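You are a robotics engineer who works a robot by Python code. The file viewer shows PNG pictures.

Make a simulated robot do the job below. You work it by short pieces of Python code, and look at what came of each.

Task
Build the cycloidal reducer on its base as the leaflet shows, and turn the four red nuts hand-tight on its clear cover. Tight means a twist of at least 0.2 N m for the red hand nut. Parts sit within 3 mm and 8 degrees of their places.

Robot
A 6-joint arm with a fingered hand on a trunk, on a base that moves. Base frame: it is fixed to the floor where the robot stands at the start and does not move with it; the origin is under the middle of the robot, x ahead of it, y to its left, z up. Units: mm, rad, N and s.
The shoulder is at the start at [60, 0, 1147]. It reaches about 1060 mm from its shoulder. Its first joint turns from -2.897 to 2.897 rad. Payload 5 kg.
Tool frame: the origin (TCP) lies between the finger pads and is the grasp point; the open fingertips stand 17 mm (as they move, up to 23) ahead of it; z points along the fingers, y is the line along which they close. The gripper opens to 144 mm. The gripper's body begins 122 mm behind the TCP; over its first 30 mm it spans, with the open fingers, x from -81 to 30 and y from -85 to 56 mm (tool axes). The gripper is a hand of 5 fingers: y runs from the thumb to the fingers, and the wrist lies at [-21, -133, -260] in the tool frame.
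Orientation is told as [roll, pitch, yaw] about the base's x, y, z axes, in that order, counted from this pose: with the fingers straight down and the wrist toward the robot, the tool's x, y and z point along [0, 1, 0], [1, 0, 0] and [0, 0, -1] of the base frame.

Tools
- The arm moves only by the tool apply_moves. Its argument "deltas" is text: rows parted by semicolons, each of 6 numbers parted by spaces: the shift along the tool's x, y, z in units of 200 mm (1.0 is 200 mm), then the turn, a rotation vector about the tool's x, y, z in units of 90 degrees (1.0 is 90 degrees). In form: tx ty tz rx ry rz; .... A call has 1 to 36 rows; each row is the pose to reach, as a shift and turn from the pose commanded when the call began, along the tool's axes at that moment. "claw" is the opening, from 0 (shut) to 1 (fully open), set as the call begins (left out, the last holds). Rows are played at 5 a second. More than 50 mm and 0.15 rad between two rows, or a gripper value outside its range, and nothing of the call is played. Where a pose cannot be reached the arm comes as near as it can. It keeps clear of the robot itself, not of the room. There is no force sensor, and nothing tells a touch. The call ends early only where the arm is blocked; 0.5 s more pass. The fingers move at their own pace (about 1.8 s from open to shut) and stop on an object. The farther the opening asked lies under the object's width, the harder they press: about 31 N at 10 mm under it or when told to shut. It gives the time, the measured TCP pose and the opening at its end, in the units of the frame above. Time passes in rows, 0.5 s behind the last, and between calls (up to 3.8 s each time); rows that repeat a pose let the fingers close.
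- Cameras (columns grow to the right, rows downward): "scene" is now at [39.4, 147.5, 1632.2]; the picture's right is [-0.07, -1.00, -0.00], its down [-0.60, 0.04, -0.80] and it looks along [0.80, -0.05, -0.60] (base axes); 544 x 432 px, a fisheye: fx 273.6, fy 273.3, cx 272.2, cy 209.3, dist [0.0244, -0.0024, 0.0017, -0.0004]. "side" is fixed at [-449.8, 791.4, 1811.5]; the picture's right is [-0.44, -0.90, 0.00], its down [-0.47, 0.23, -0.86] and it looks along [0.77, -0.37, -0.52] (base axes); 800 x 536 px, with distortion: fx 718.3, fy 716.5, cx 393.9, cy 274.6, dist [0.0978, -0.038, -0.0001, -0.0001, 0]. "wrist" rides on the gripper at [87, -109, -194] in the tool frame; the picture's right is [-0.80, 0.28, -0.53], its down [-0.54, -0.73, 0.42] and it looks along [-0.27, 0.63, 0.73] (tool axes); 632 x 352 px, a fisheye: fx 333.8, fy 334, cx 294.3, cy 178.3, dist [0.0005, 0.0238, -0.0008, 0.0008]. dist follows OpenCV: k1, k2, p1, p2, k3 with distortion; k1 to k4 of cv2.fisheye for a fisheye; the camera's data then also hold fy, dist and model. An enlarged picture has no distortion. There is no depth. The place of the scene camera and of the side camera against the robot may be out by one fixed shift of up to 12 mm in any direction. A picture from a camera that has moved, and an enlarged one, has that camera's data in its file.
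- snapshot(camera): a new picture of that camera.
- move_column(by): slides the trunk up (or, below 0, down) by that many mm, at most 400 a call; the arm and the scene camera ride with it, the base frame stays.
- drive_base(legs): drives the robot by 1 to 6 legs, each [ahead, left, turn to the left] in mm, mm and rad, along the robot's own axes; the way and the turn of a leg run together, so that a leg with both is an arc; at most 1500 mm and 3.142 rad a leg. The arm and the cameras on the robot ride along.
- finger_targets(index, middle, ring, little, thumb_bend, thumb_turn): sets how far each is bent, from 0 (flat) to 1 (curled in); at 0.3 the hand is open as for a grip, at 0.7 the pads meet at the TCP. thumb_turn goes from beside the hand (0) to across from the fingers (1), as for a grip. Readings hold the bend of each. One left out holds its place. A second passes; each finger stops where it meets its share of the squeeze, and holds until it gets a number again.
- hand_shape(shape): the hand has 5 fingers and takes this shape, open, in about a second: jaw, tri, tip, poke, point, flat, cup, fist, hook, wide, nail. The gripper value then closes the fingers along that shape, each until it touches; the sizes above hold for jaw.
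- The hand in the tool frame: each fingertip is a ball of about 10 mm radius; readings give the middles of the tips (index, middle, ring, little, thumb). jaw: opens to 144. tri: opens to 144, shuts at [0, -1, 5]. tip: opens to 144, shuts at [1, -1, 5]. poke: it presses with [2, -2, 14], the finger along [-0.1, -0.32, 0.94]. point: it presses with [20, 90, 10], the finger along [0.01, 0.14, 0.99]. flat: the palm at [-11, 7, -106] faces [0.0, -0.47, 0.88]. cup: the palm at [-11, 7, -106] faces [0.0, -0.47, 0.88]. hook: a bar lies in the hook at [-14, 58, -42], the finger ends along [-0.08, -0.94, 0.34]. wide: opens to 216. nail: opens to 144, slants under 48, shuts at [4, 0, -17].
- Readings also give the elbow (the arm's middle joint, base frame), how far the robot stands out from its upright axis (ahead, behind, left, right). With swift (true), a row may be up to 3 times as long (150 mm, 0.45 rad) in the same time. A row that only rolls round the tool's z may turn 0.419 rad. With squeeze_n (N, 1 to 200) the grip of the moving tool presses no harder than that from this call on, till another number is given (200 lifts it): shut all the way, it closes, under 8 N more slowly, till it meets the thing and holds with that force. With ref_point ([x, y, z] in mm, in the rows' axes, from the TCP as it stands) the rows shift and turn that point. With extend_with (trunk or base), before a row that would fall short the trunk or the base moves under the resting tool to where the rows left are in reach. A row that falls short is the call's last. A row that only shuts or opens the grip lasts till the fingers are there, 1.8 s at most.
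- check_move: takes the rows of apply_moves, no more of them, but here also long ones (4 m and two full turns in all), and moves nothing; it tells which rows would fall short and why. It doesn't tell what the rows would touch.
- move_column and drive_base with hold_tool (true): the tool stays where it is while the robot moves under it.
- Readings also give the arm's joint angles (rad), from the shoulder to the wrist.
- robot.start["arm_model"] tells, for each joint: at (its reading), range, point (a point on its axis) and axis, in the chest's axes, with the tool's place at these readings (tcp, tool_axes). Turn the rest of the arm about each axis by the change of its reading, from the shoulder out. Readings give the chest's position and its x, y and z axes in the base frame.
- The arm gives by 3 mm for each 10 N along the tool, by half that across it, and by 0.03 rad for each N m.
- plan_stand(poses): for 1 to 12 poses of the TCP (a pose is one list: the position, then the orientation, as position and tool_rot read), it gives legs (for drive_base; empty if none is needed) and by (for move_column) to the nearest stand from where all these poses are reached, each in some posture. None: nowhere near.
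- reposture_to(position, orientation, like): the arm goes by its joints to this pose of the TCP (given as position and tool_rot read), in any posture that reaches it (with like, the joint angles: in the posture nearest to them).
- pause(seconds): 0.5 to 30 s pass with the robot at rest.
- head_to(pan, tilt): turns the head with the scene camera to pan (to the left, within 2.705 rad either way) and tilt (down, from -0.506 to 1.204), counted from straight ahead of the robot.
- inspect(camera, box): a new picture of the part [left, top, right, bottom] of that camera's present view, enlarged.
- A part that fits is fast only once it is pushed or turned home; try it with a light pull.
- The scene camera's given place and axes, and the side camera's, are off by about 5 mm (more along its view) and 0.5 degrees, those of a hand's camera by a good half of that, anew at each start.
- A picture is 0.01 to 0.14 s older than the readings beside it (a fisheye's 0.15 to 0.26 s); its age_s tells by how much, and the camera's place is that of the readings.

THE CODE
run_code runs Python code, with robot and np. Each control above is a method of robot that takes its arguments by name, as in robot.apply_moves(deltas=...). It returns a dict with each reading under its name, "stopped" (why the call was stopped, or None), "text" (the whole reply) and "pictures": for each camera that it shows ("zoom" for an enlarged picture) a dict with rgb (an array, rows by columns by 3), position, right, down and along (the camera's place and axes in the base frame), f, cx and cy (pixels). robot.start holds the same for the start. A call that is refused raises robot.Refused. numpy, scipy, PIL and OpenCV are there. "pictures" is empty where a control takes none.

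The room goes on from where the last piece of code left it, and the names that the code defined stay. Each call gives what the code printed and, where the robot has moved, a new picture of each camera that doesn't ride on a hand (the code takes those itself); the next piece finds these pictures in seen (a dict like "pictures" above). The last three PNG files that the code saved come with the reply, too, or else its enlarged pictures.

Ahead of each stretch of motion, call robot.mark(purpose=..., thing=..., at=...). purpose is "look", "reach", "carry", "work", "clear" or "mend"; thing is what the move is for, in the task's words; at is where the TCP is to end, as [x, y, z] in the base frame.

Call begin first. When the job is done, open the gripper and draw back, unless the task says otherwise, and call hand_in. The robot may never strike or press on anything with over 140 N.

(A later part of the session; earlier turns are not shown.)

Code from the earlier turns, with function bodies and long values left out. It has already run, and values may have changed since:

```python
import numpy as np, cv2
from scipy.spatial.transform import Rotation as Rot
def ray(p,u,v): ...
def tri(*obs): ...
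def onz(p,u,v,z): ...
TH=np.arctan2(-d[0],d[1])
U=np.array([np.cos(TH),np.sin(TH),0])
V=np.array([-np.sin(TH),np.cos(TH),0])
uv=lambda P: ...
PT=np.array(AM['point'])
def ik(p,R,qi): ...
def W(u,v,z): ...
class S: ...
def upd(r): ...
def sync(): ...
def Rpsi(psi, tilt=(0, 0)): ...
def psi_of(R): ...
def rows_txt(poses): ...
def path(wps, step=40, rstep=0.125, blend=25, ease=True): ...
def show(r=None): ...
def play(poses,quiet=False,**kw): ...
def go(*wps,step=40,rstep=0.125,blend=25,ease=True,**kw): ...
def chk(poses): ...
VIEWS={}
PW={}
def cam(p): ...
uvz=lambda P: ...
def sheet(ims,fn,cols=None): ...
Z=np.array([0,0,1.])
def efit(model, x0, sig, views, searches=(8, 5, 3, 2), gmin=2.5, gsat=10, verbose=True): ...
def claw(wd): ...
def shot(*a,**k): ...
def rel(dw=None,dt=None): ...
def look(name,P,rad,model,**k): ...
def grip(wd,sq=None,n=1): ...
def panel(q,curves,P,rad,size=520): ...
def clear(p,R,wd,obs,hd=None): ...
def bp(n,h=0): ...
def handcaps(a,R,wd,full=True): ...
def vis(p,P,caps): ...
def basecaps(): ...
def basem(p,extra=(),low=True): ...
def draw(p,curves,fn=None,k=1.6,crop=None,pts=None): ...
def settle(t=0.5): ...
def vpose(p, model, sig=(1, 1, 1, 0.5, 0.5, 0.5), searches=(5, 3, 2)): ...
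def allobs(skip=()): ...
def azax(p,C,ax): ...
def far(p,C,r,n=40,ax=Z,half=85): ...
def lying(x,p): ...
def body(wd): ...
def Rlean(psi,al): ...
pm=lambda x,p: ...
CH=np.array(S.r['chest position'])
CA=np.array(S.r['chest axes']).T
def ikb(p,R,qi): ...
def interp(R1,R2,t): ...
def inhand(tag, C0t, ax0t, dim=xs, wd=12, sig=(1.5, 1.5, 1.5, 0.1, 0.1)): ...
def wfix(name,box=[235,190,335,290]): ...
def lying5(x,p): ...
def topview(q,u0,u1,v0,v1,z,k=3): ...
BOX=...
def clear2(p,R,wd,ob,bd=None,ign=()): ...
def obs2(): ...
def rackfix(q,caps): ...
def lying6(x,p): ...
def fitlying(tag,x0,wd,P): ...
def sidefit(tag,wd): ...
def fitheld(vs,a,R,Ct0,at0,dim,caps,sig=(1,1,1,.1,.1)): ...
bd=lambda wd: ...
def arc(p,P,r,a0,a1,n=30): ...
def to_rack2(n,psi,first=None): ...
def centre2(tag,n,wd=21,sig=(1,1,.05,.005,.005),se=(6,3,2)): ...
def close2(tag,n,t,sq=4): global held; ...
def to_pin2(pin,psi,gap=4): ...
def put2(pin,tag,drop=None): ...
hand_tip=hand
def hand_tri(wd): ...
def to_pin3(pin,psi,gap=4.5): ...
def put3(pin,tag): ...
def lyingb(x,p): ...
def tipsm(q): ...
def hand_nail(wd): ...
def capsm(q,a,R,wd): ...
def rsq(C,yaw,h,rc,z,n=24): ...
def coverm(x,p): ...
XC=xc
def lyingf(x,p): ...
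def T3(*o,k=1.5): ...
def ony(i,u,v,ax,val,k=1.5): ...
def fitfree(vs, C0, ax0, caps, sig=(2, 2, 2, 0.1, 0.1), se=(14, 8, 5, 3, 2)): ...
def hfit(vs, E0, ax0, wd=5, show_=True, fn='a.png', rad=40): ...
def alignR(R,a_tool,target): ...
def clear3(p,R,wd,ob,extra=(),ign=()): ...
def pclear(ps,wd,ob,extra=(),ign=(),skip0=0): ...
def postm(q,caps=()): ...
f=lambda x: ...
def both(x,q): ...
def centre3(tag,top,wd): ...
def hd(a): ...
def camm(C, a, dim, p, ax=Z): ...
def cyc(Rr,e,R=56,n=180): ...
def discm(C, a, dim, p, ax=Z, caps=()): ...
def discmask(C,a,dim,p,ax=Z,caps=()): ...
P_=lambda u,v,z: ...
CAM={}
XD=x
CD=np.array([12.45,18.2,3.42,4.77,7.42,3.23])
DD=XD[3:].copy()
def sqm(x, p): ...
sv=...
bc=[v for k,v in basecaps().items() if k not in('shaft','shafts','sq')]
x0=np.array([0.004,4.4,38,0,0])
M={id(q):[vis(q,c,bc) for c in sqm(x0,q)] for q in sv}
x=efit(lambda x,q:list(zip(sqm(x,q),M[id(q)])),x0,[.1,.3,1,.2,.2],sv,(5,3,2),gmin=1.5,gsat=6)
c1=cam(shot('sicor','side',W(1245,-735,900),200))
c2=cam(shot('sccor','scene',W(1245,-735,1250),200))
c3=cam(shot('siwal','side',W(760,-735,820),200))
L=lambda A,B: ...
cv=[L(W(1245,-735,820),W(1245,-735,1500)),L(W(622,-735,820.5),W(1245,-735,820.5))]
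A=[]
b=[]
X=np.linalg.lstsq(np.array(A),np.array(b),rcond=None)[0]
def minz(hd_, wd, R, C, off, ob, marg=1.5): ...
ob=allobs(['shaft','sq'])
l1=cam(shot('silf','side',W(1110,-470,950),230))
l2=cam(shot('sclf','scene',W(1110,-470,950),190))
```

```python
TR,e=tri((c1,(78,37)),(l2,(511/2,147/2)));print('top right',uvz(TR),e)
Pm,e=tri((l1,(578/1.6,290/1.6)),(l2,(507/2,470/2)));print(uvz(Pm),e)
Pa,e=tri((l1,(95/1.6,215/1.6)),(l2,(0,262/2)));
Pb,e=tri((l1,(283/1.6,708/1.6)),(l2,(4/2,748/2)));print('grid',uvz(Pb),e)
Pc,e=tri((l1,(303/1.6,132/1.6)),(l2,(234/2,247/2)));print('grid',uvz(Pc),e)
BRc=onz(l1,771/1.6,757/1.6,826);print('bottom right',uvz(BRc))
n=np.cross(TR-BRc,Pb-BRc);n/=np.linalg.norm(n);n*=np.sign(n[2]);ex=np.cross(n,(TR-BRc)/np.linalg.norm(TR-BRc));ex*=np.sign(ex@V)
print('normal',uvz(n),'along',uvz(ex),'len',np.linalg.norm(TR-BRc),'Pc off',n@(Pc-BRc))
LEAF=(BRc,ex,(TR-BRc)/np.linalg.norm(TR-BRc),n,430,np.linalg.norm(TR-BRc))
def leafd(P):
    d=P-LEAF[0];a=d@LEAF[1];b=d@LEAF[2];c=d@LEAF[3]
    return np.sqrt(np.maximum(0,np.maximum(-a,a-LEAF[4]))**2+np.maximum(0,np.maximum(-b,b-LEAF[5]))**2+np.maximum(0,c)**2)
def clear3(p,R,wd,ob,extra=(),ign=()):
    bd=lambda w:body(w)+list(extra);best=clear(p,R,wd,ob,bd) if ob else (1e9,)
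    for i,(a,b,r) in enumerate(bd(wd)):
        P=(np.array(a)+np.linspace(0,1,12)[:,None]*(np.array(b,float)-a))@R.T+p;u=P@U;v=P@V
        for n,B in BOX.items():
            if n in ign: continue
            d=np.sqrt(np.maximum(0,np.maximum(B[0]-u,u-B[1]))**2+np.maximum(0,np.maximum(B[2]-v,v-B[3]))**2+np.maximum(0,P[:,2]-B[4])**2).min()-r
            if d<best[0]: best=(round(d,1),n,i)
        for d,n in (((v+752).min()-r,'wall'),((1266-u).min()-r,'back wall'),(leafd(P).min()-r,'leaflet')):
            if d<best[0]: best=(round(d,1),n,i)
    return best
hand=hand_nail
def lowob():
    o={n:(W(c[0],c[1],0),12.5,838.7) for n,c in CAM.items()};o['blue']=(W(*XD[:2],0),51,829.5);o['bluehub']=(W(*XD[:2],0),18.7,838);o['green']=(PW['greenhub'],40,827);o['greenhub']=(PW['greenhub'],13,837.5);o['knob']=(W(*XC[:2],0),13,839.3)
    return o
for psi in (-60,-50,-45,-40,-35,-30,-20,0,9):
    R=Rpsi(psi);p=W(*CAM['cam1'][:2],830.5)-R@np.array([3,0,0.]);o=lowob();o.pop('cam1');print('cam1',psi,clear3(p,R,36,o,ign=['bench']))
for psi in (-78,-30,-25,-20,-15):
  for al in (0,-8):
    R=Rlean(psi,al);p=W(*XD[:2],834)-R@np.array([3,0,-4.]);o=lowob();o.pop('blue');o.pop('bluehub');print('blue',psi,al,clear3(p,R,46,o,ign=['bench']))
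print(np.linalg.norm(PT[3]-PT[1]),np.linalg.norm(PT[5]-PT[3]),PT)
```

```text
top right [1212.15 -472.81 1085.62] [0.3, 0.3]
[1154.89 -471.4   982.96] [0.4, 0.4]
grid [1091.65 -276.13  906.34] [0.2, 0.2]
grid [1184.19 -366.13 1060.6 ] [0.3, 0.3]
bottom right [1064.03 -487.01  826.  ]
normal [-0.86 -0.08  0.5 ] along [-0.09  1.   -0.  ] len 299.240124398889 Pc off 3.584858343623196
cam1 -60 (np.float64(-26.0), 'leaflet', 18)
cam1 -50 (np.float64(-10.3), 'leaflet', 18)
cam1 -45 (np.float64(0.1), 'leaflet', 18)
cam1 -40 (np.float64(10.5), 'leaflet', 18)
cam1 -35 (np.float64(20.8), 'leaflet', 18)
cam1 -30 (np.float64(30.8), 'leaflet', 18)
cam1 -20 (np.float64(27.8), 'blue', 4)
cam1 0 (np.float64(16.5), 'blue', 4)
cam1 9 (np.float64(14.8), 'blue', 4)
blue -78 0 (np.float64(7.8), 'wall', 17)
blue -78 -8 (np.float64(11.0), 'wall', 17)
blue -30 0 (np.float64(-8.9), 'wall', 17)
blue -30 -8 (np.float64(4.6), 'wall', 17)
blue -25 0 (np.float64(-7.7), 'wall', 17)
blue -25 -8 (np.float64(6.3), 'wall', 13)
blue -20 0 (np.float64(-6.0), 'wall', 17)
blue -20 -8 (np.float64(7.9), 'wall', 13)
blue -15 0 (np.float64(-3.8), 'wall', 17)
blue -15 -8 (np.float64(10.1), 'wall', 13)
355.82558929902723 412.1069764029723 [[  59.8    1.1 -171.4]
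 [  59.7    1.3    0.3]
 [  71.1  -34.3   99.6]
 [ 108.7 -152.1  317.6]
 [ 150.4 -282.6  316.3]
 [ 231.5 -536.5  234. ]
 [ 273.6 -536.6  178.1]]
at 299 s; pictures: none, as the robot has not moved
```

```python
print(uvz(CH),S.r['chest position'],np.degrees(np.arctan2(CA[1,0],CA[0,0])-TH))
def stand(u,v,z,yaw=0):
    A=Rot.from_rotvec([0,0,TH+np.radians(yaw)]).as_matrix();return W(u,v,z)+A@np.array([3.6,0,0]),A
def iks(st,p,R,qi=None):
    c,A=st;best=None
    for q in ([qi] if qi is not None else [[0,.3,0,1.6,-.5,.9,.5],[0,.3,0,1.8,.5,.8,-.9],[-.3,.9,0,.6,-.2,1.2,0]]):
        qq,e=ik(A.T@(p-c),A.T@R,np.array(q,float))
        if best is None or e<best[1]-.1: best=(qq,e)
    return best
B0=bp([0,-3.45])
PO={'cam1':(W(1164,-608,830),Rpsi(-38)),'cam1h':(W(1164,-608,880),Rpsi(-38)),'low':(np.r_[B0[:2],862],Rpsi(-17)),'lowh':(np.r_[B0[:2],930],Rpsi(-17)),'blue':(W(1071,-664,830),Rlean(-20,-8)),'bl':(np.r_[B0[:2],856],Rlean(-32,-8)),'blh':(np.r_[B0[:2],925],Rlean(-32,-8)),'cam2':(W(979,-599,830),Rpsi(-65)),'up':(np.r_[B0[:2],862],Rpsi(30)),'uph':(np.r_[B0[:2],925],Rpsi(30))}
for st_ in ((250,-322,906),(250,-322,1000),(265,-345,906),(265,-345,960),(265,-322,1000),(280,-322,906),(280,-280,950)):
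    st=stand(*st_);print(st_)
    for n,(p_,R_) in PO.items():
        qq,e=iks(st,p_,R_);print('   ',n,qq.round(2),round(e,1))
```

```text
[ 170.63 -321.27  907.5 ] [249.6, -265.4, 906.0] 0.1700427771167916
(250, -322, 906)
    cam1 [ 0.29  1.23  0.    0.21 -0.59  1.25  0.07] 11.1
    cam1h [ 0.29  1.17  0.    0.21 -0.6   1.28  0.05] 18.6
    low [ 0.42 -0.33  0.    2.32 -0.01  0.6  -0.37] 0.0
    lowh [ 0.42 -0.38  0.    2.19 -0.1   0.81 -0.39] 0.0
    blue [ 0.42  0.83  0.    0.9  -0.33  0.88 -0.3 ] 0.0
    bl [ 0.19 -0.3   0.    2.31 -0.76  0.73  0.51] 0.0
    blh [ 0.19 -0.36  0.    2.18 -0.71  0.92  0.32] 0.0
    cam2 [ 0.28  0.53  0.    1.38 -0.91  1.03  0.91] 0.0
    up [ 0.63 -0.11  0.    2.12  0.42  1.14 -1.84] 0.0
    uph [ 0.63 -0.16  0.    2.01  0.31  1.29 -1.77] 0.0
(250, -322, 1000)
    cam1 [ 0.29  1.34  0.    0.21 -0.58  1.16  0.13] 1.6
    cam1h [ 0.29  1.28  0.    0.21 -0.59  1.21  0.1 ] 5.9
    low [ 0.41 -0.19  0.    2.46  0.23  0.28 -0.46] 0.0
    lowh [ 0.42 -0.3   0.    2.37  0.04  0.51 -0.38] 0.0
    blue [ 0.42  0.89  0.    1.03 -0.3   0.66 -0.2 ] 0.0
    bl [ 0.19 -0.16  0.    2.44 -1.02  0.49  0.95] 0.0
    blh [ 0.19 -0.27  0.    2.35 -0.8   0.66  0.6 ] 0.0
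    cam2 [ 0.27  0.63  0.    1.47 -0.97  0.85  1.13] 0.0
    up [ 0.63  0.02  0.    2.24  0.63  0.93 -2.01] 0.0
    uph [ 0.63 -0.07  0.    2.17  0.48  1.07 -1.89] 0.0
(265, -345, 906)
    cam1 [ 0.27  1.17  0.    0.3  -0.62  1.27  0.09] 0.0
    cam1h [ 0.27  1.16  0.    0.21 -0.64  1.36  0.04] 7.2
    low [ 0.36 -0.41  0.    2.38 -0.07  0.61 -0.28] 0.0
    lowh [ 0.36 -0.45  0.    2.24 -0.15  0.82 -0.32] 0.0
    blue [ 0.4   0.73  0.    1.06 -0.34  0.81 -0.24] 0.0
    bl [ 0.13 -0.36  0.    2.36 -0.81  0.78  0.57] 0.0
    blh [ 0.13 -0.41  0.    2.23 -0.76  0.97  0.37] 0.0
    cam2 [ 0.24  0.47  0.    1.47 -0.93  1.02  0.97] 0.0
    up [ 0.6  -0.18  0.    2.19  0.42  1.13 -1.81] 0.0
    uph [ 0.6  -0.23  0.    2.08  0.31  1.28 -1.74] 0.0
(265, -345, 960)
    cam1 [ 0.27  1.1   0.    0.56 -0.58  1.05  0.23] 0.0
    cam1h [ 0.27  1.15  0.    0.35 -0.61  1.24  0.11] 0.0
    low [ 0.36 -0.34  0.    2.47  0.01  0.43 -0.27] 0.0
    lowh [ 0.36 -0.42  0.    2.35 -0.09  0.66 -0.29] 0.0
    blue [ 0.4   0.77  0.    1.13 -0.32  0.69 -0.18] 0.0
    bl [ 0.13 -0.29  0.    2.44 -0.91  0.64  0.78] 0.0
    blh [ 0.13 -0.38  0.    2.33 -0.79  0.82  0.52] 0.0
    cam2 [ 0.24  0.53  0.    1.53 -0.96  0.92  1.09] 0.0
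    up [ 0.6  -0.11  0.    2.27  0.54  1.   -1.9 ] 0.0
    uph [ 0.6  -0.19  0.    2.18  0.4   1.15 -1.8 ] 0.0
(265, -322, 1000)
    cam1 [ 0.3   1.16  0.    0.55 -0.55  0.98  0.23] 0.0
    cam1h [ 0.3   1.17  0.    0.41 -0.57  1.14  0.14] 0.0
    low [ 0.44 -0.23  0.    2.49  0.27  0.29 -0.52] 0.0
    lowh [ 0.44 -0.35  0.    2.4   0.06  0.53 -0.42] 0.0
    blue [ 0.43  0.84  0.    1.12 -0.28  0.62 -0.2 ] 0.0
    bl [ 0.2  -0.2   0.    2.48 -1.01  0.48  0.93] 0.0
    blh [ 0.2  -0.32  0.    2.39 -0.79  0.66  0.58] 0.0
    cam2 [ 0.28  0.59  0.    1.53 -0.98  0.83  1.15] 0.0
    up [ 0.65 -0.01  0.    2.27  0.62  0.95 -2.03] 0.0
    uph [ 0.65 -0.11  0.    2.2   0.47  1.09 -1.91] 0.0
(280, -322, 906)
    cam1 [ 0.31  1.06  0.    0.5  -0.57  1.15  0.12] 0.0
    cam1h [ 0.31  1.15  0.    0.21 -0.62  1.38 -0.01] 2.9
    low [ 0.46 -0.42  0.    2.39  0.03  0.63 -0.45] 0.0
    lowh [ 0.46 -0.47  0.    2.26 -0.07  0.84 -0.46] 0.0
    blue [ 0.44  0.72  0.    1.08 -0.3   0.8  -0.29] 0.0
    bl [ 0.21 -0.4   0.    2.39 -0.74  0.74  0.47] 0.0
    blh [ 0.21 -0.45  0.    2.25 -0.69  0.93  0.28] 0.0
    cam2 [ 0.29  0.45  0.    1.5  -0.91  0.98  0.94] 0.0
    up [ 0.68 -0.17  0.    2.19  0.41  1.18 -1.89] 0.0
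    uph [ 0.68 -0.22  0.    2.07  0.3   1.33 -1.82] 0.0
(280, -280, 950)
    cam1 [ 0.36  1.16  0.    0.42 -0.52  1.11  0.08] 0.0
    cam1h [ 0.36  1.21  0.    0.21 -0.56  1.29 -0.02] 3.6
    low [ 0.58 -0.3   0.    2.41  0.28  0.51 -0.74] 0.0
    lowh [ 0.58 -0.38  0.    2.3   0.11  0.72 -0.66] 0.0
    blue [ 0.49  0.81  0.    1.03 -0.23  0.74 -0.36] 0.0
    bl [ 0.35 -0.3   0.    2.43 -0.69  0.53  0.47] 0.0
    blh [ 0.35 -0.38  0.    2.31 -0.6   0.73  0.23] 0.0
    cam2 [ 0.36  0.53  0.    1.5  -0.9   0.86  0.97] 0.0
    up [ 0.76 -0.04  0.    2.17  0.47  1.14 -2.04] 0.0
    uph [ 0.76 -0.11  0.    2.08  0.35  1.28 -1.96] 0.0
at 299 s; pictures: none, as the robot has not moved
```

```python
def chkst(st,p,R):
    c,A=st;c0=np.array(S.r['chest position']);A0=np.array(S.r['chest axes']).T
    T=A0@A.T;pp=c0+T@(p-c);RR=T@R
    return robot.check_move(deltas=rows_txt([(pp,RR)]))['text'].split('\n')[0][:170]
for st_ in ((268,-335,985),(262,-345,1000),(270,-370,970)):
    st=stand(*st_);print(st_)
    for n,(p_,R_) in PO.items(): print('   ',n,iks(st,p_,R_)[0].round(2),chkst(st,p_,R_))
```

```text
(268, -335, 985)
    cam1 [ 0.28  1.1   0.    0.62 -0.56  0.98  0.25] every row is in reach
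    cam1h [ 0.28  1.11  0.    0.49 -0.58  1.12  0.16] every row is in reach
    low [ 0.4  -0.29  0.    2.5   0.13  0.34 -0.37] every row is in reach
    lowh [ 0.4  -0.39  0.    2.4  -0.02  0.58 -0.34] every row is in reach
    blue [ 0.41  0.8   0.    1.15 -0.3   0.63 -0.18] every row is in reach
    bl [ 0.16 -0.25  0.    2.48 -0.96  0.55  0.88] every row is in reach
    blh [ 0.16 -0.35  0.    2.38 -0.79  0.73  0.57] every row is in reach
    cam2 [ 0.26  0.55  0.    1.55 -0.98  0.86  1.14] every row is in reach
    up [ 0.63 -0.06  0.    2.29  0.59  0.96 -1.98] every row is in reach
    uph [ 0.63 -0.15  0.    2.21  0.45  1.11 -1.86] every row is in reach
(262, -345, 1000)
    cam1 [ 0.27  1.13  0.    0.6  -0.57  0.97  0.28] every row is in reach
    cam1h [ 0.27  1.13  0.    0.48 -0.59  1.11  0.19] every row is in reach
    low [ 0.36 -0.25  0.    2.51  0.09  0.28 -0.28] every row is in reach
    lowh [ 0.36 -0.37  0.    2.42 -0.04  0.52 -0.26] every row is in reach
    blue [ 0.39  0.82  0.    1.15 -0.32  0.61 -0.13] every row is in reach
    bl [ 0.12 -0.2   0.    2.48 -1.05  0.54  1.  ] every row is in reach
    blh [ 0.12 -0.32  0.    2.39 -0.84  0.71  0.66] every row is in reach
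    cam2 [ 0.24  0.58  0.    1.55 -1.    0.85  1.19] every row is in reach
    up [ 0.6  -0.04  0.    2.31  0.64  0.91 -1.98] every row is in reach
    uph [ 0.6  -0.14  0.    2.23  0.49  1.05 -1.85] every row is in reach
(270, -370, 970)
    cam1 [ 0.24  1.02  0.    0.72 -0.6   0.97  0.32] every row is in reach
    cam1h [ 0.24  1.02  0.    0.6  -0.61  1.1   0.23] every row is in reach
    low [ 0.28 -0.36  0.    2.51 -0.12  0.4  -0.07] every row is in reach
    lowh [ 0.28 -0.45  0.    2.4  -0.17  0.63 -0.14] every row is in reach
    blue [ 0.36  0.73  0.    1.22 -0.36  0.63 -0.09] every row is in reach
    bl [ 0.04 -0.29  0.    2.47 -0.98  0.67  0.9 ] every row is in reach
    blh [ 0.04 -0.39  0.    2.37 -0.85  0.85  0.63] every row is in reach
    cam2 [ 0.2   0.51  0.    1.58 -0.99  0.91  1.16] every row is in reach
    up [ 0.55 -0.15  0.    2.33  0.58  0.94 -1.87] every row is in reach
    uph [ 0.55 -0.23  0.    2.24  0.43  1.09 -1.76] every row is in reach
at 299 s; pictures: scene, side
```

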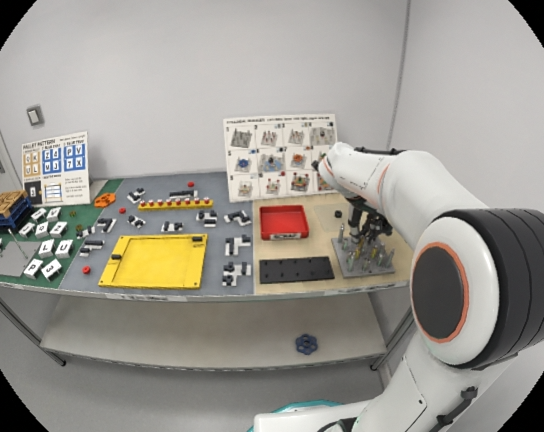

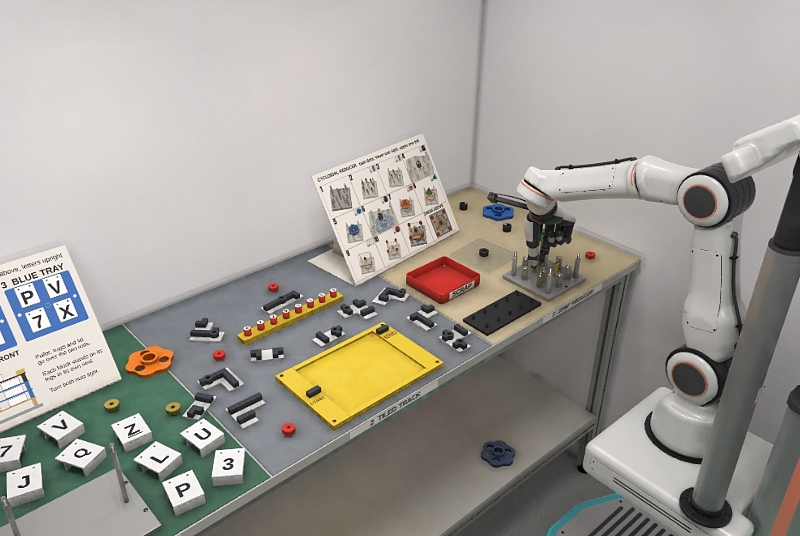

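```python
robot.mark(purpose='clear',thing='brass bush',at=np.r_[S.cp[:2],935].tolist())
go((np.r_[S.cp[:2],935],S.cR),step=22)
r=upd(robot.hand_shape(shape='nail'));hand=hand_nail
C1=W(*CAM['cam1'][:2],838.7)
robot.mark(purpose='reach',thing='lower black cam',at=np.r_[C1[:2],830.5].tolist())
def drive_to(u,v,yaw=0,**kw):
    x,y,h=S.r['robot x, y, heading'];d=W(u,v,0)[:2]-[x,y];a=d@[np.cos(h),np.sin(h)];l=d@[-np.sin(h),np.cos(h)];t=TH+np.radians(yaw)-h
    r=upd(robot.drive_base(legs=[[float(a),float(l),float(t) if abs(t)>.02 else 0.]],**kw));return r
def rechest():
    global CH,CA
    c=np.array(S.r['chest position'],float);CA=np.array(S.r['chest axes'],float).T;CH=c+np.array([0,0,1.5])
r=drive_to(269,-350);print(r['text'][:80],r['robot x, y, heading'])
r=upd(robot.move_column(by=56));settle();sync();rechest();show();print(uv(np.r_[S.r['robot x, y, heading'][:2],0]))
```

```text
t 300.0 uvz [ 759.54 -458.24  935.2 ] psi -67.90 rp [-0.06  0.17] err [-0.88 -0.46  0.2 ] w 11.5 stop None q [0.051, 0.038, 0.0, 1.78, -1.021, 1.316, 1.004] chest [249.6, -265.4, 906.0]
time_s: 302.5
position: [959.3, -243.6, 936.6]
tool_rot: [-0.001, 0.003, -0.921] [355.4, -266.3, 0.27]
t 304.3 uvz [ 862.16 -486.73  992.  ] psi -67.90 rp [-0.06  0.17] err [0. 0. 0.] w 139.0 stop None q [0.051, 0.038, 0.0, 1.778, -1.023, 1.318, 1.002] chest [354.5, -266.5, 963.1]
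[ 272.97 -350.41]
at 304 s; pictures: scene, side
```

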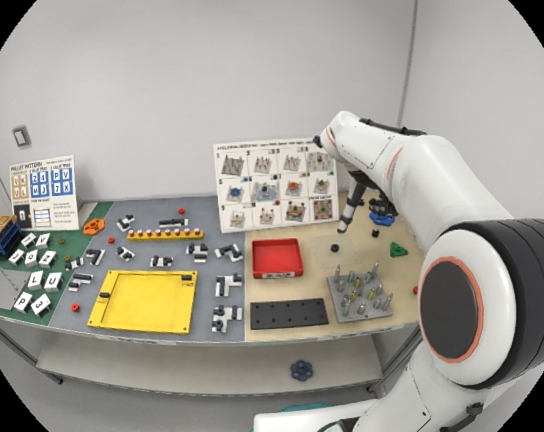

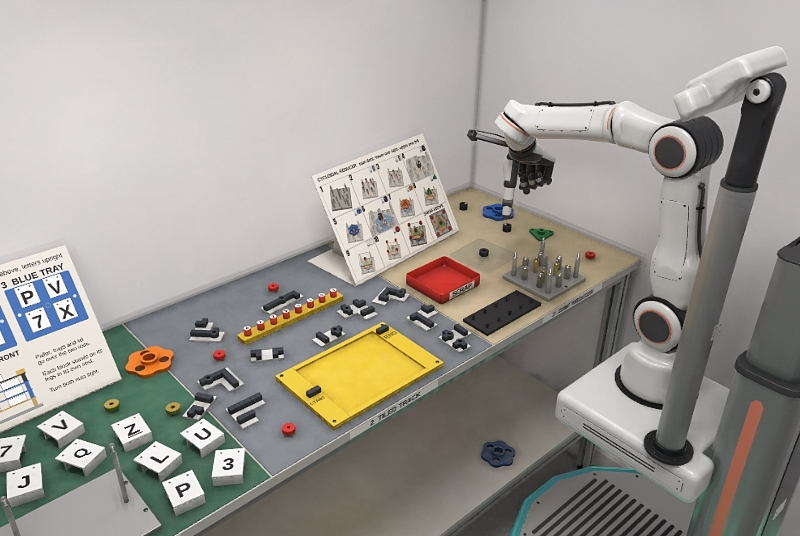

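```python
b1=vpose(shot('scd1','scene',bp('shaft',30),95),lambda q:basem(q),searches=(14,8,5,3,2));b2=vpose(shot('sid1','side',bp('shaft',30),110),lambda q:basem(q));print(b1['shift'],b2['shift'])
def shifted(q,ref):
    q=cam(q);q['position']=q['position']+ref['shift'][0]*ref['right']+ref['shift'][1]*ref['down'];return q
sv=[shifted(shot('scd2','scene',bp('shaft',28),34),b1),shifted(shot('sid2','side',bp('shaft',28),50),b2)]
sv2=sv+[cam(VIEWS['wn13'])]
x0=np.array([0.004,4.45,36.2,0,0]);M={id(q):[vis(q,c,bc) for c in sqm(x0,q)] for q in sv2}
x=efit(lambda x,q:list(zip(sqm(x,q),M[id(q)])),x0,[.1,.3,1,.3,.3],sv2,(5,3,2),gmin=1.5,gsat=6);print(x,np.degrees(x[0]))
sheet([panel(q,list(zip(sqm(x,q),M[id(q)])),bp('shaft',25),28,620) for q in sv2],'a.png')
pw=shot('wd1','wrist',W(1040,-600,830),190);draw(cam(pw),camm(W(*CAM['cam1'][:2],838.7),CAM['cam1'][2],CD,cam(pw))+camm(W(*CAM['cam2'][:2],838.7),CAM['cam2'][2],CD,cam(pw))+discm(W(*XD[:2],820.5),XD[2],DD,cam(pw))[0]+coverm(XC,cam(pw)),'b.png',1.8)
```

```text
[-0.72 -0.32] [-0.21 -0.06]
scd2 med 0.33 inl 55/70; sid2 med 0.30 inl 33/70; wn13 med 0.29 inl 52/70
[ 0.03  4.36 35.94  0.11 -0.17] 1.8119855223562678
at 304 s; pictures: a.png, b.png
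```

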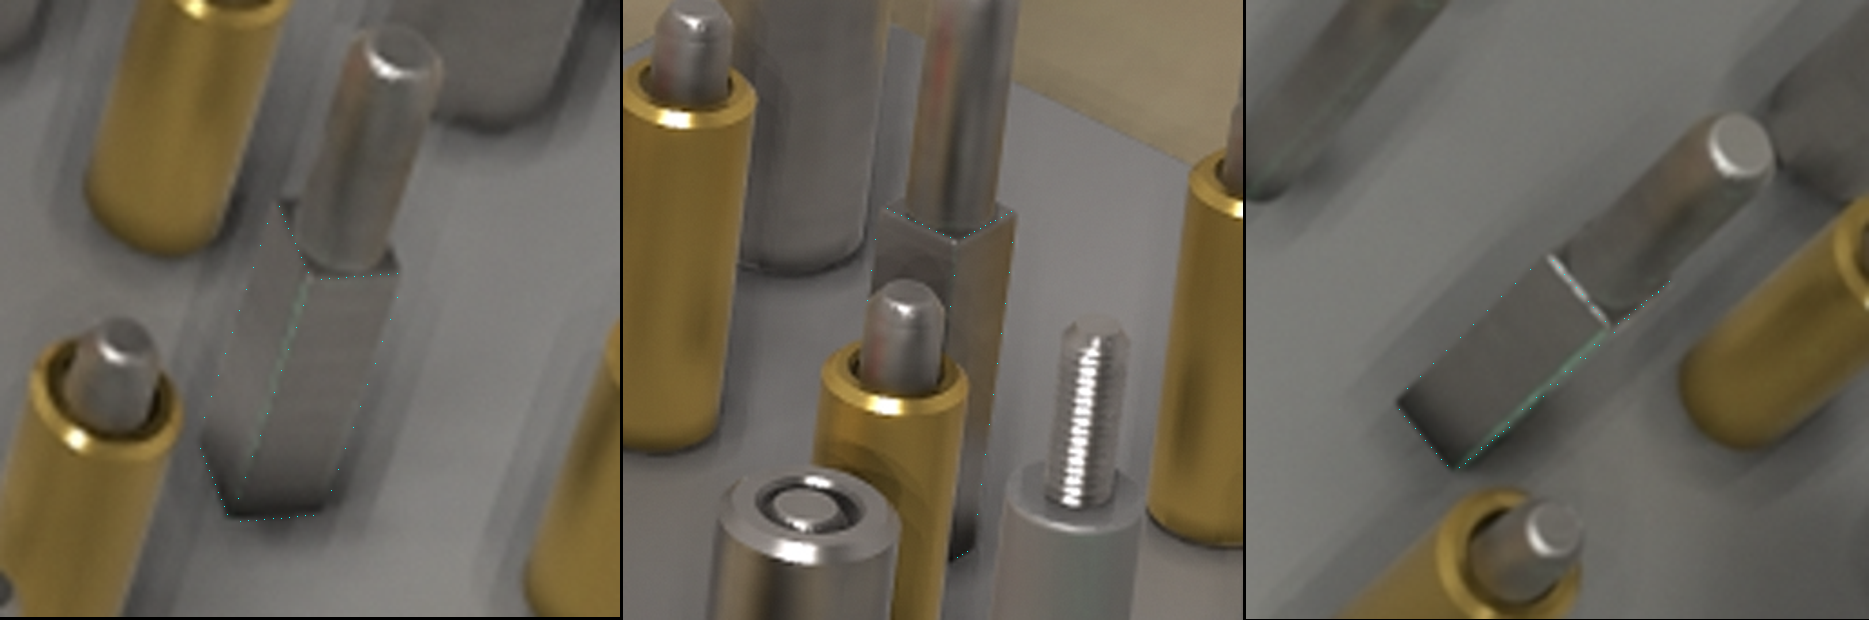

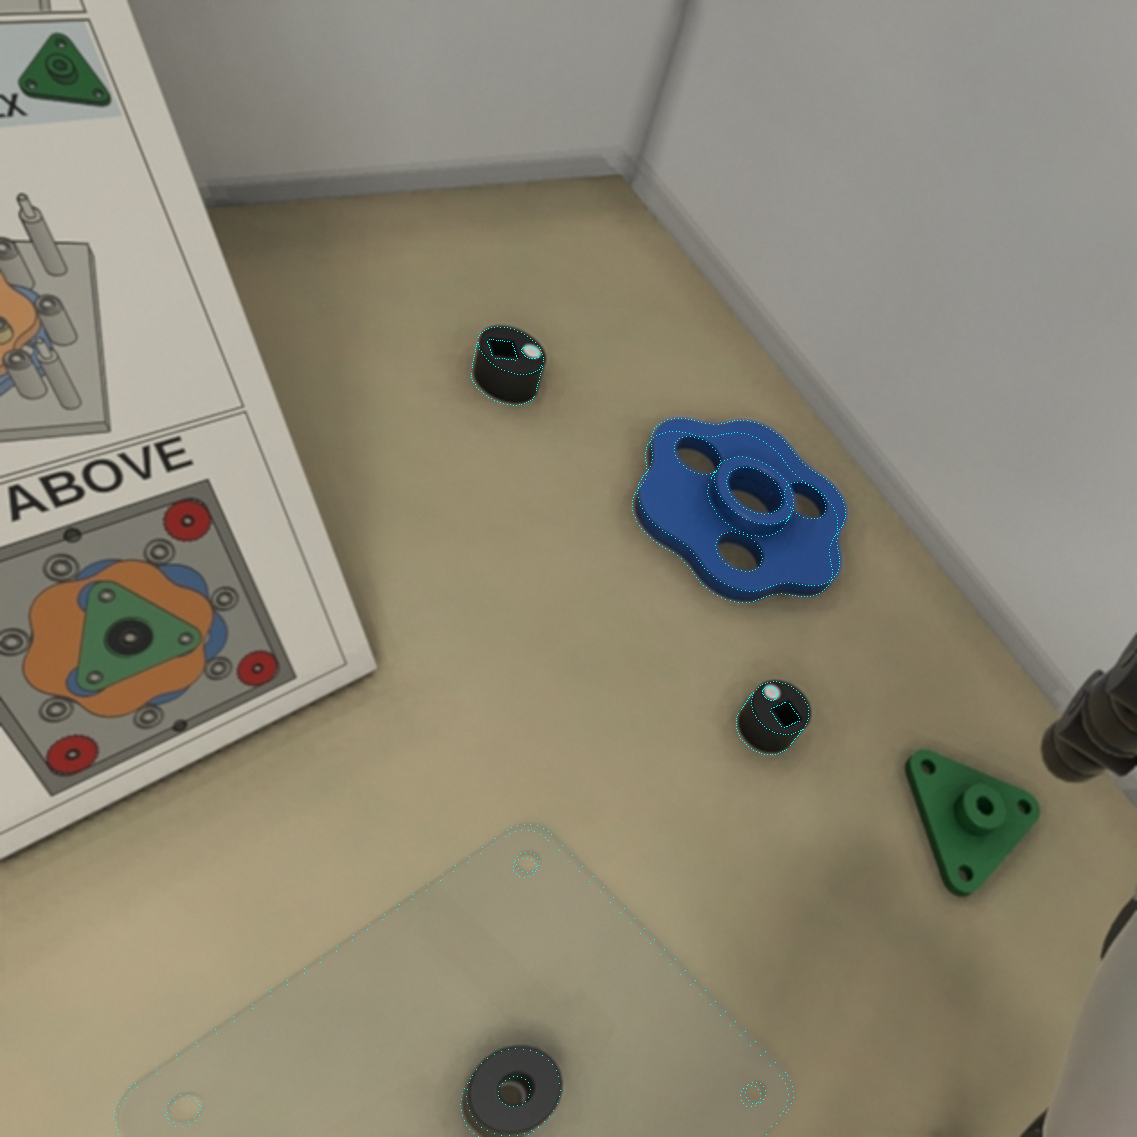

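```python
NC=np.array([2.6,0.,0]);R=Rpsi(-38);tg=C1-R@NC;tg[2]=846
ps=path([(W(1010,-580,930),Rpsi(-42)),(np.r_[tg[:2],872],R),(tg,R)],step=30,blend=20)
o=lowob();print(len(ps),pclear(ps,36,o,ign=['bench']));chk(ps)
play(ps,claw=claw(36),quiet=True);r=settle();show();print(r['fingertips'])
def camfit(vs,C0,a0,caps=(),sig=(2,2,.1,.05),se=(10,6,3,2),ax=Z):
    f=lambda x:(C0+U*x[0]+V*x[1]+Z*x[3],a0+x[2])
    M={id(q):[vis(q,c,caps) for c in camm(C0,a0,CD,q)] for q in vs};mod=lambda x,q:list(zip(camm(*f(x),CD,q),M[id(q)]))
    x=efit(mod,np.zeros(4),sig,vs,se,gmin=1,gsat=6);return f(x)+(lambda q:mod(x,q),)
hc=handcaps(S.p,S.R,36)
p=look('wc1',C1+Z*0,60,lambda q:[(c,vis(q,c,hc)) for c in camm(C1,CAM['cam1'][2],CD,q)],sig=(3,3,1,1,1,1),gmin=1) if False else shot('wc1','wrist',C1,45)
q=cam(p);C,a,m=camfit([q],C1,CAM['cam1'][2],hc);print('cam in tool',q['tR'].T@(C-q['tp']),'heading',np.degrees(a),'seen-known',uvz(C)-uvz(C1))
VN=[q,cam(shot('sic1','side',C1+Z*5,62))]
sheet([panel(q,m(q),C1,42,800),panel(VN[1],tipsm(VN[1])+camm(C1,CAM['cam1'][2],CD,VN[1]),C1+Z*5,42,800)],'a.png')
```

```text
15 (np.float64(18.1), 'cam1', 3, 14, array([1163., -610.,  846.]))
every row is in reach
fingertips at the last pose, as now bent (base frame): [[1356.0, -316.0, 842.0], [1271.0, -294.0, 913.0], [1258.0, -313.0, 925.0], [1250.0, -326.0, 934.0], [1205.0, -252.0, 843.0]]
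t 308.8 uvz [1160.2  -610.87  844.9 ] psi -38.34 rp [-0.23  0.06] err [-2.13 -1.67 -1.1 ] w 34.5 stop None q [0.271, 1.03, 0.0, 0.648, -0.586, 1.031, 0.251] chest [355.8, -266.8, 964.1]
[[3.6, 28.0, -16.2], [-12.5, -5.7, -66.6], [-35.4, -9.2, -78.7], [-51.9, -11.3, -87.1], [1.9, -29.5, -17.6]]
wc1 med 0.64 inl 124/184
cam in tool [3.84 1.24 7.25] heading -111.11127736559395 seen-known [-0.27 -0.71  0.02]
at 309 s; pictures: scene, side, a.png
```

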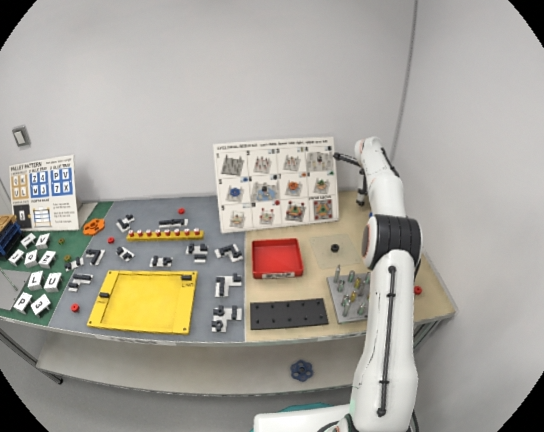

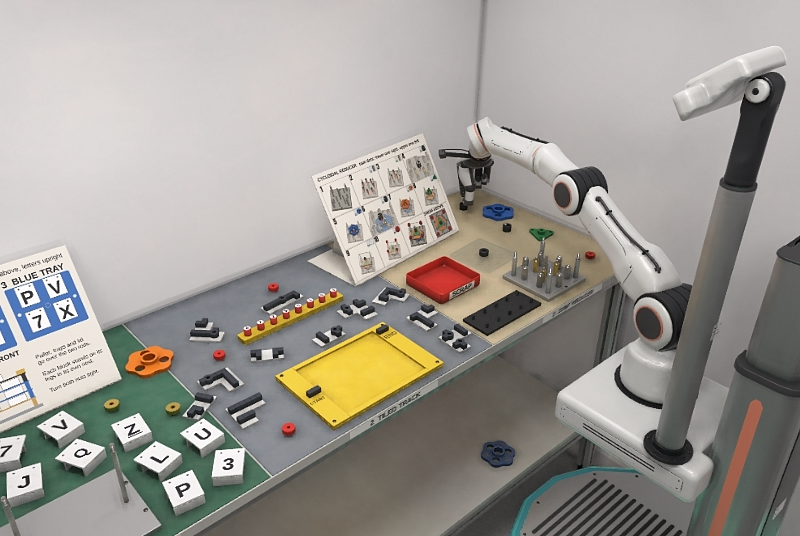

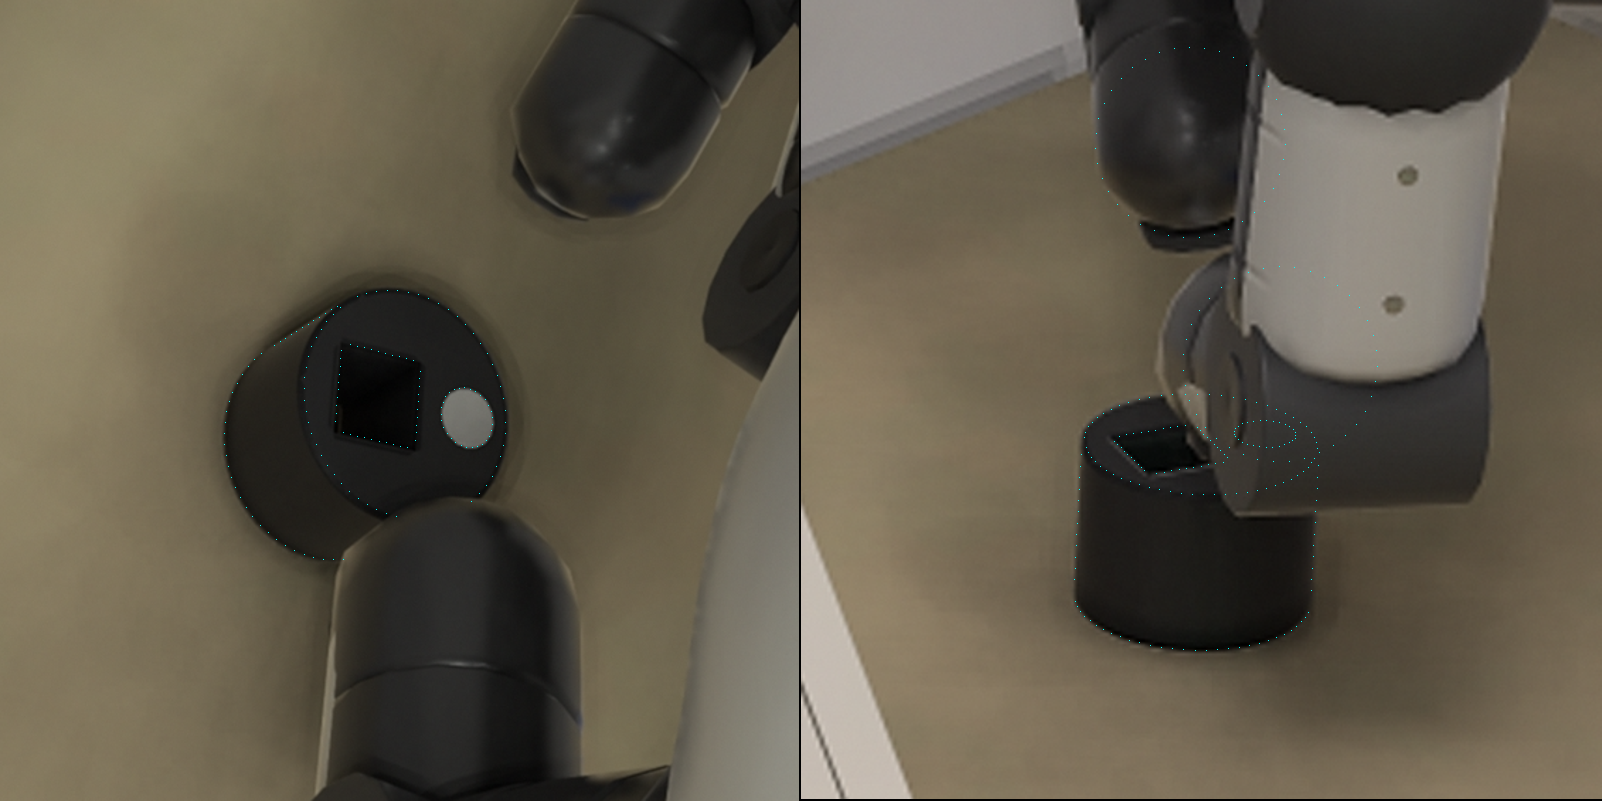

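```python
def camtool(tag,t0,a0,wd,fn='a.png',side=True,**k):
    # cam's top centre and dot heading in the tool frame, from one wrist picture
    C0=S.p+S.R@t0;hc=[(x,y,r-1) for x,y,r in handcaps(S.p,S.R,wd)];q=cam(shot('w'+tag,'wrist',C0-Z*4,30));C0=q['tp']+q['tR']@t0
    C,a,m=camfit([q],C0,a0,hc,**k);t=q['tR'].T@(C-q['tp']);print('cam in tool',t,'z',C[2],'heading',np.degrees(a),'minus psi',np.degrees(a)-psi_of(q['tR']))
    ims=[panel(q,m(q),C-Z*4,29,700)]
    if side: s_=cam(shot('si'+tag,'side',C-Z*4,62));ims.append(panel(s_,camm(C,a,CD,s_),C-Z*4,36,700))
    sheet(ims,fn);return t,a
t0=q['tR'].T@(C-q['tp']);TT=np.array([3.3,-1.0,-9.0])
play(path([(rel(dt=(t0-TT)*[1,1,.35]),S.cR),(rel(dt=t0-TT),S.cR)],step=6,blend=3));settle();show()
t,a=camtool('c1b',TT,CAM['cam1'][2],35,sig=(2,2,.05,.3))
```

```text
t 309.9 uvz [1164.62 -610.62  829.7 ] psi -38.34 rp [-0.23  0.06] err [-0.21  0.1  -0.05] w 34.5 stop None q [0.271, 1.052, 0.0, 0.641, -0.586, 1.014, 0.264] chest [355.8, -266.8, 964.1]
t 310.4 uvz [1164.79 -610.77  829.5 ] psi -38.34 rp [-0.23  0.06] err [-0.01  0.   -0.25] w 34.5 stop None q [0.271, 1.054, 0.0, 0.641, -0.586, 1.012, 0.265] chest [355.8, -266.8, 964.1]
wc1b med 0.52 inl 121/184
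cam in tool [ 2.57 -2.28 -9.12] z 839.5042729799314 heading -110.9380021943883 minus psi -72.48916887967918
at 310 s; pictures: scene, side, a.png
```

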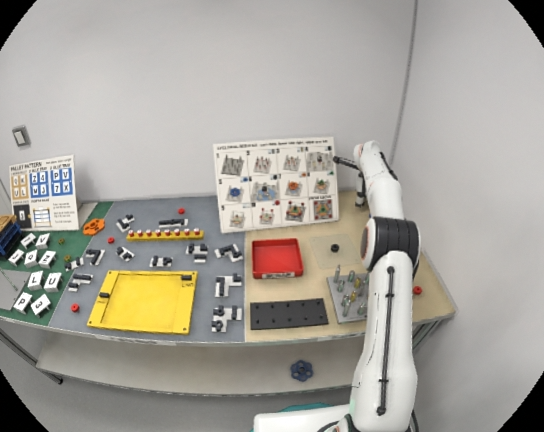

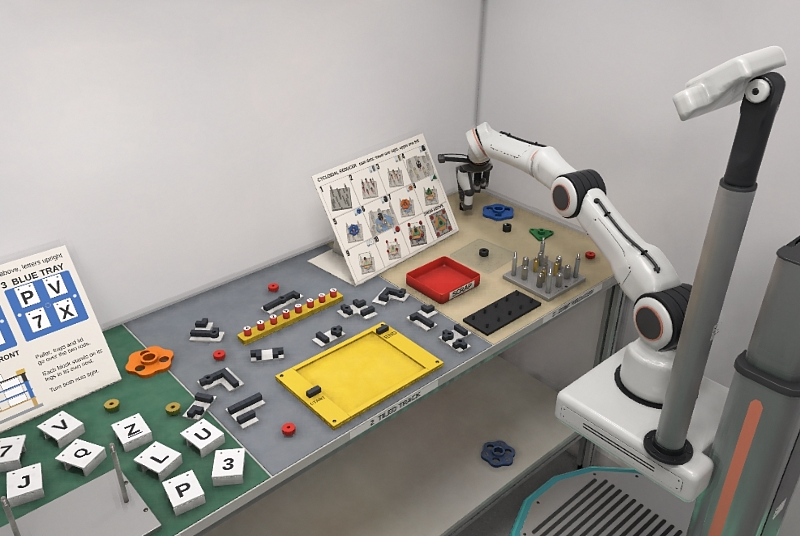

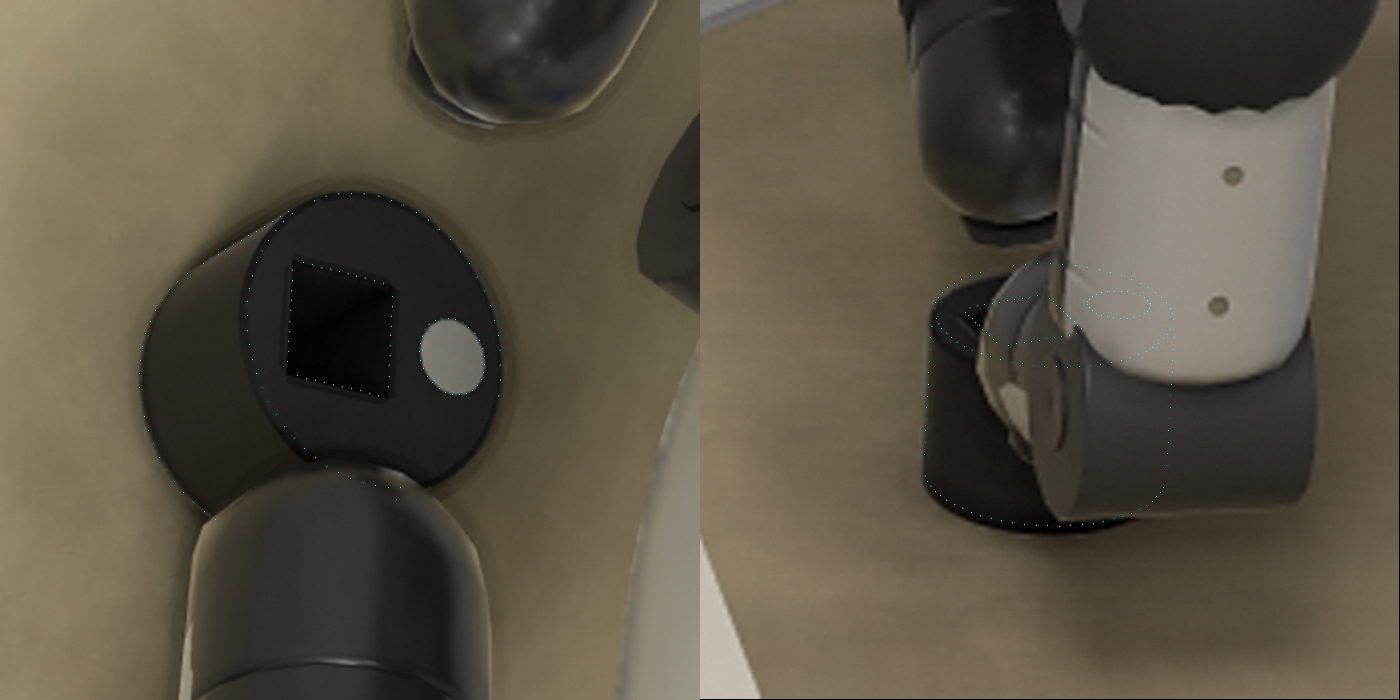

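```python
grip(0,5,2);t,a=camtool('c1c',t,a,20,'b.png',sig=(2,2,.05,.5))
robot.mark(purpose='carry',thing='lower black cam',at=np.r_[B0[:2],862].tolist())
play([(rel(Z*3),S.cR),(rel(Z*9),S.cR),(rel(Z*13),S.cR)]);r=settle();show();print(r['fingertips'])
t,a=camtool('c1d',t,a,20,'a.png',sig=(2,2,.05,.5))
```

```text
t 312.3 uvz [1164.79 -610.77  829.6 ] psi -38.34 rp [-0.23  0.06] err [-0.01  0.   -0.15] w 14.7 stop None q [0.271, 1.054, 0.0, 0.641, -0.586, 1.012, 0.265] chest [355.8, -266.8, 964.1]
[3.8, 15.7, -15.6] [2.1, -23.1, -17.2]
wc1c med 0.40 inl 100/184
cam in tool [ 2.81 -2.81 -9.17] z 839.647629872693 heading -112.47174844803357 minus psi -74.01544625007139
t 313.3 uvz [1162.4  -611.57  843.3 ] psi -38.34 rp [-0.23  0.06] err [-2.11 -1.4   0.55] w 14.5 stop None q [0.271, 1.052, 0.0, 0.611, -0.59, 1.049, 0.241] chest [355.8, -266.8, 964.1]
t 313.8 uvz [1162.37 -611.66  843.1 ] psi -38.34 rp [-0.23  0.06] err [-2.11 -1.5   0.35] w 14.5 stop None q [0.271, 1.052, 0.0, 0.609, -0.59, 1.049, 0.241] chest [355.8, -266.8, 964.1]
[[3.8, 15.7, -15.6], [-11.7, -3.3, -80.8], [-35.7, -8.3, -90.1], [-51.5, -9.8, -98.3], [2.1, -23.1, -17.2]]
wc1d med 1.08 inl 68/184
cam in tool [ 2.6  -2.73 -8.77] z 852.8471973036696 heading -110.6898591602176 minus psi -72.29352192272265
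at 314 s; pictures: scene, side, b.png, a.png
```

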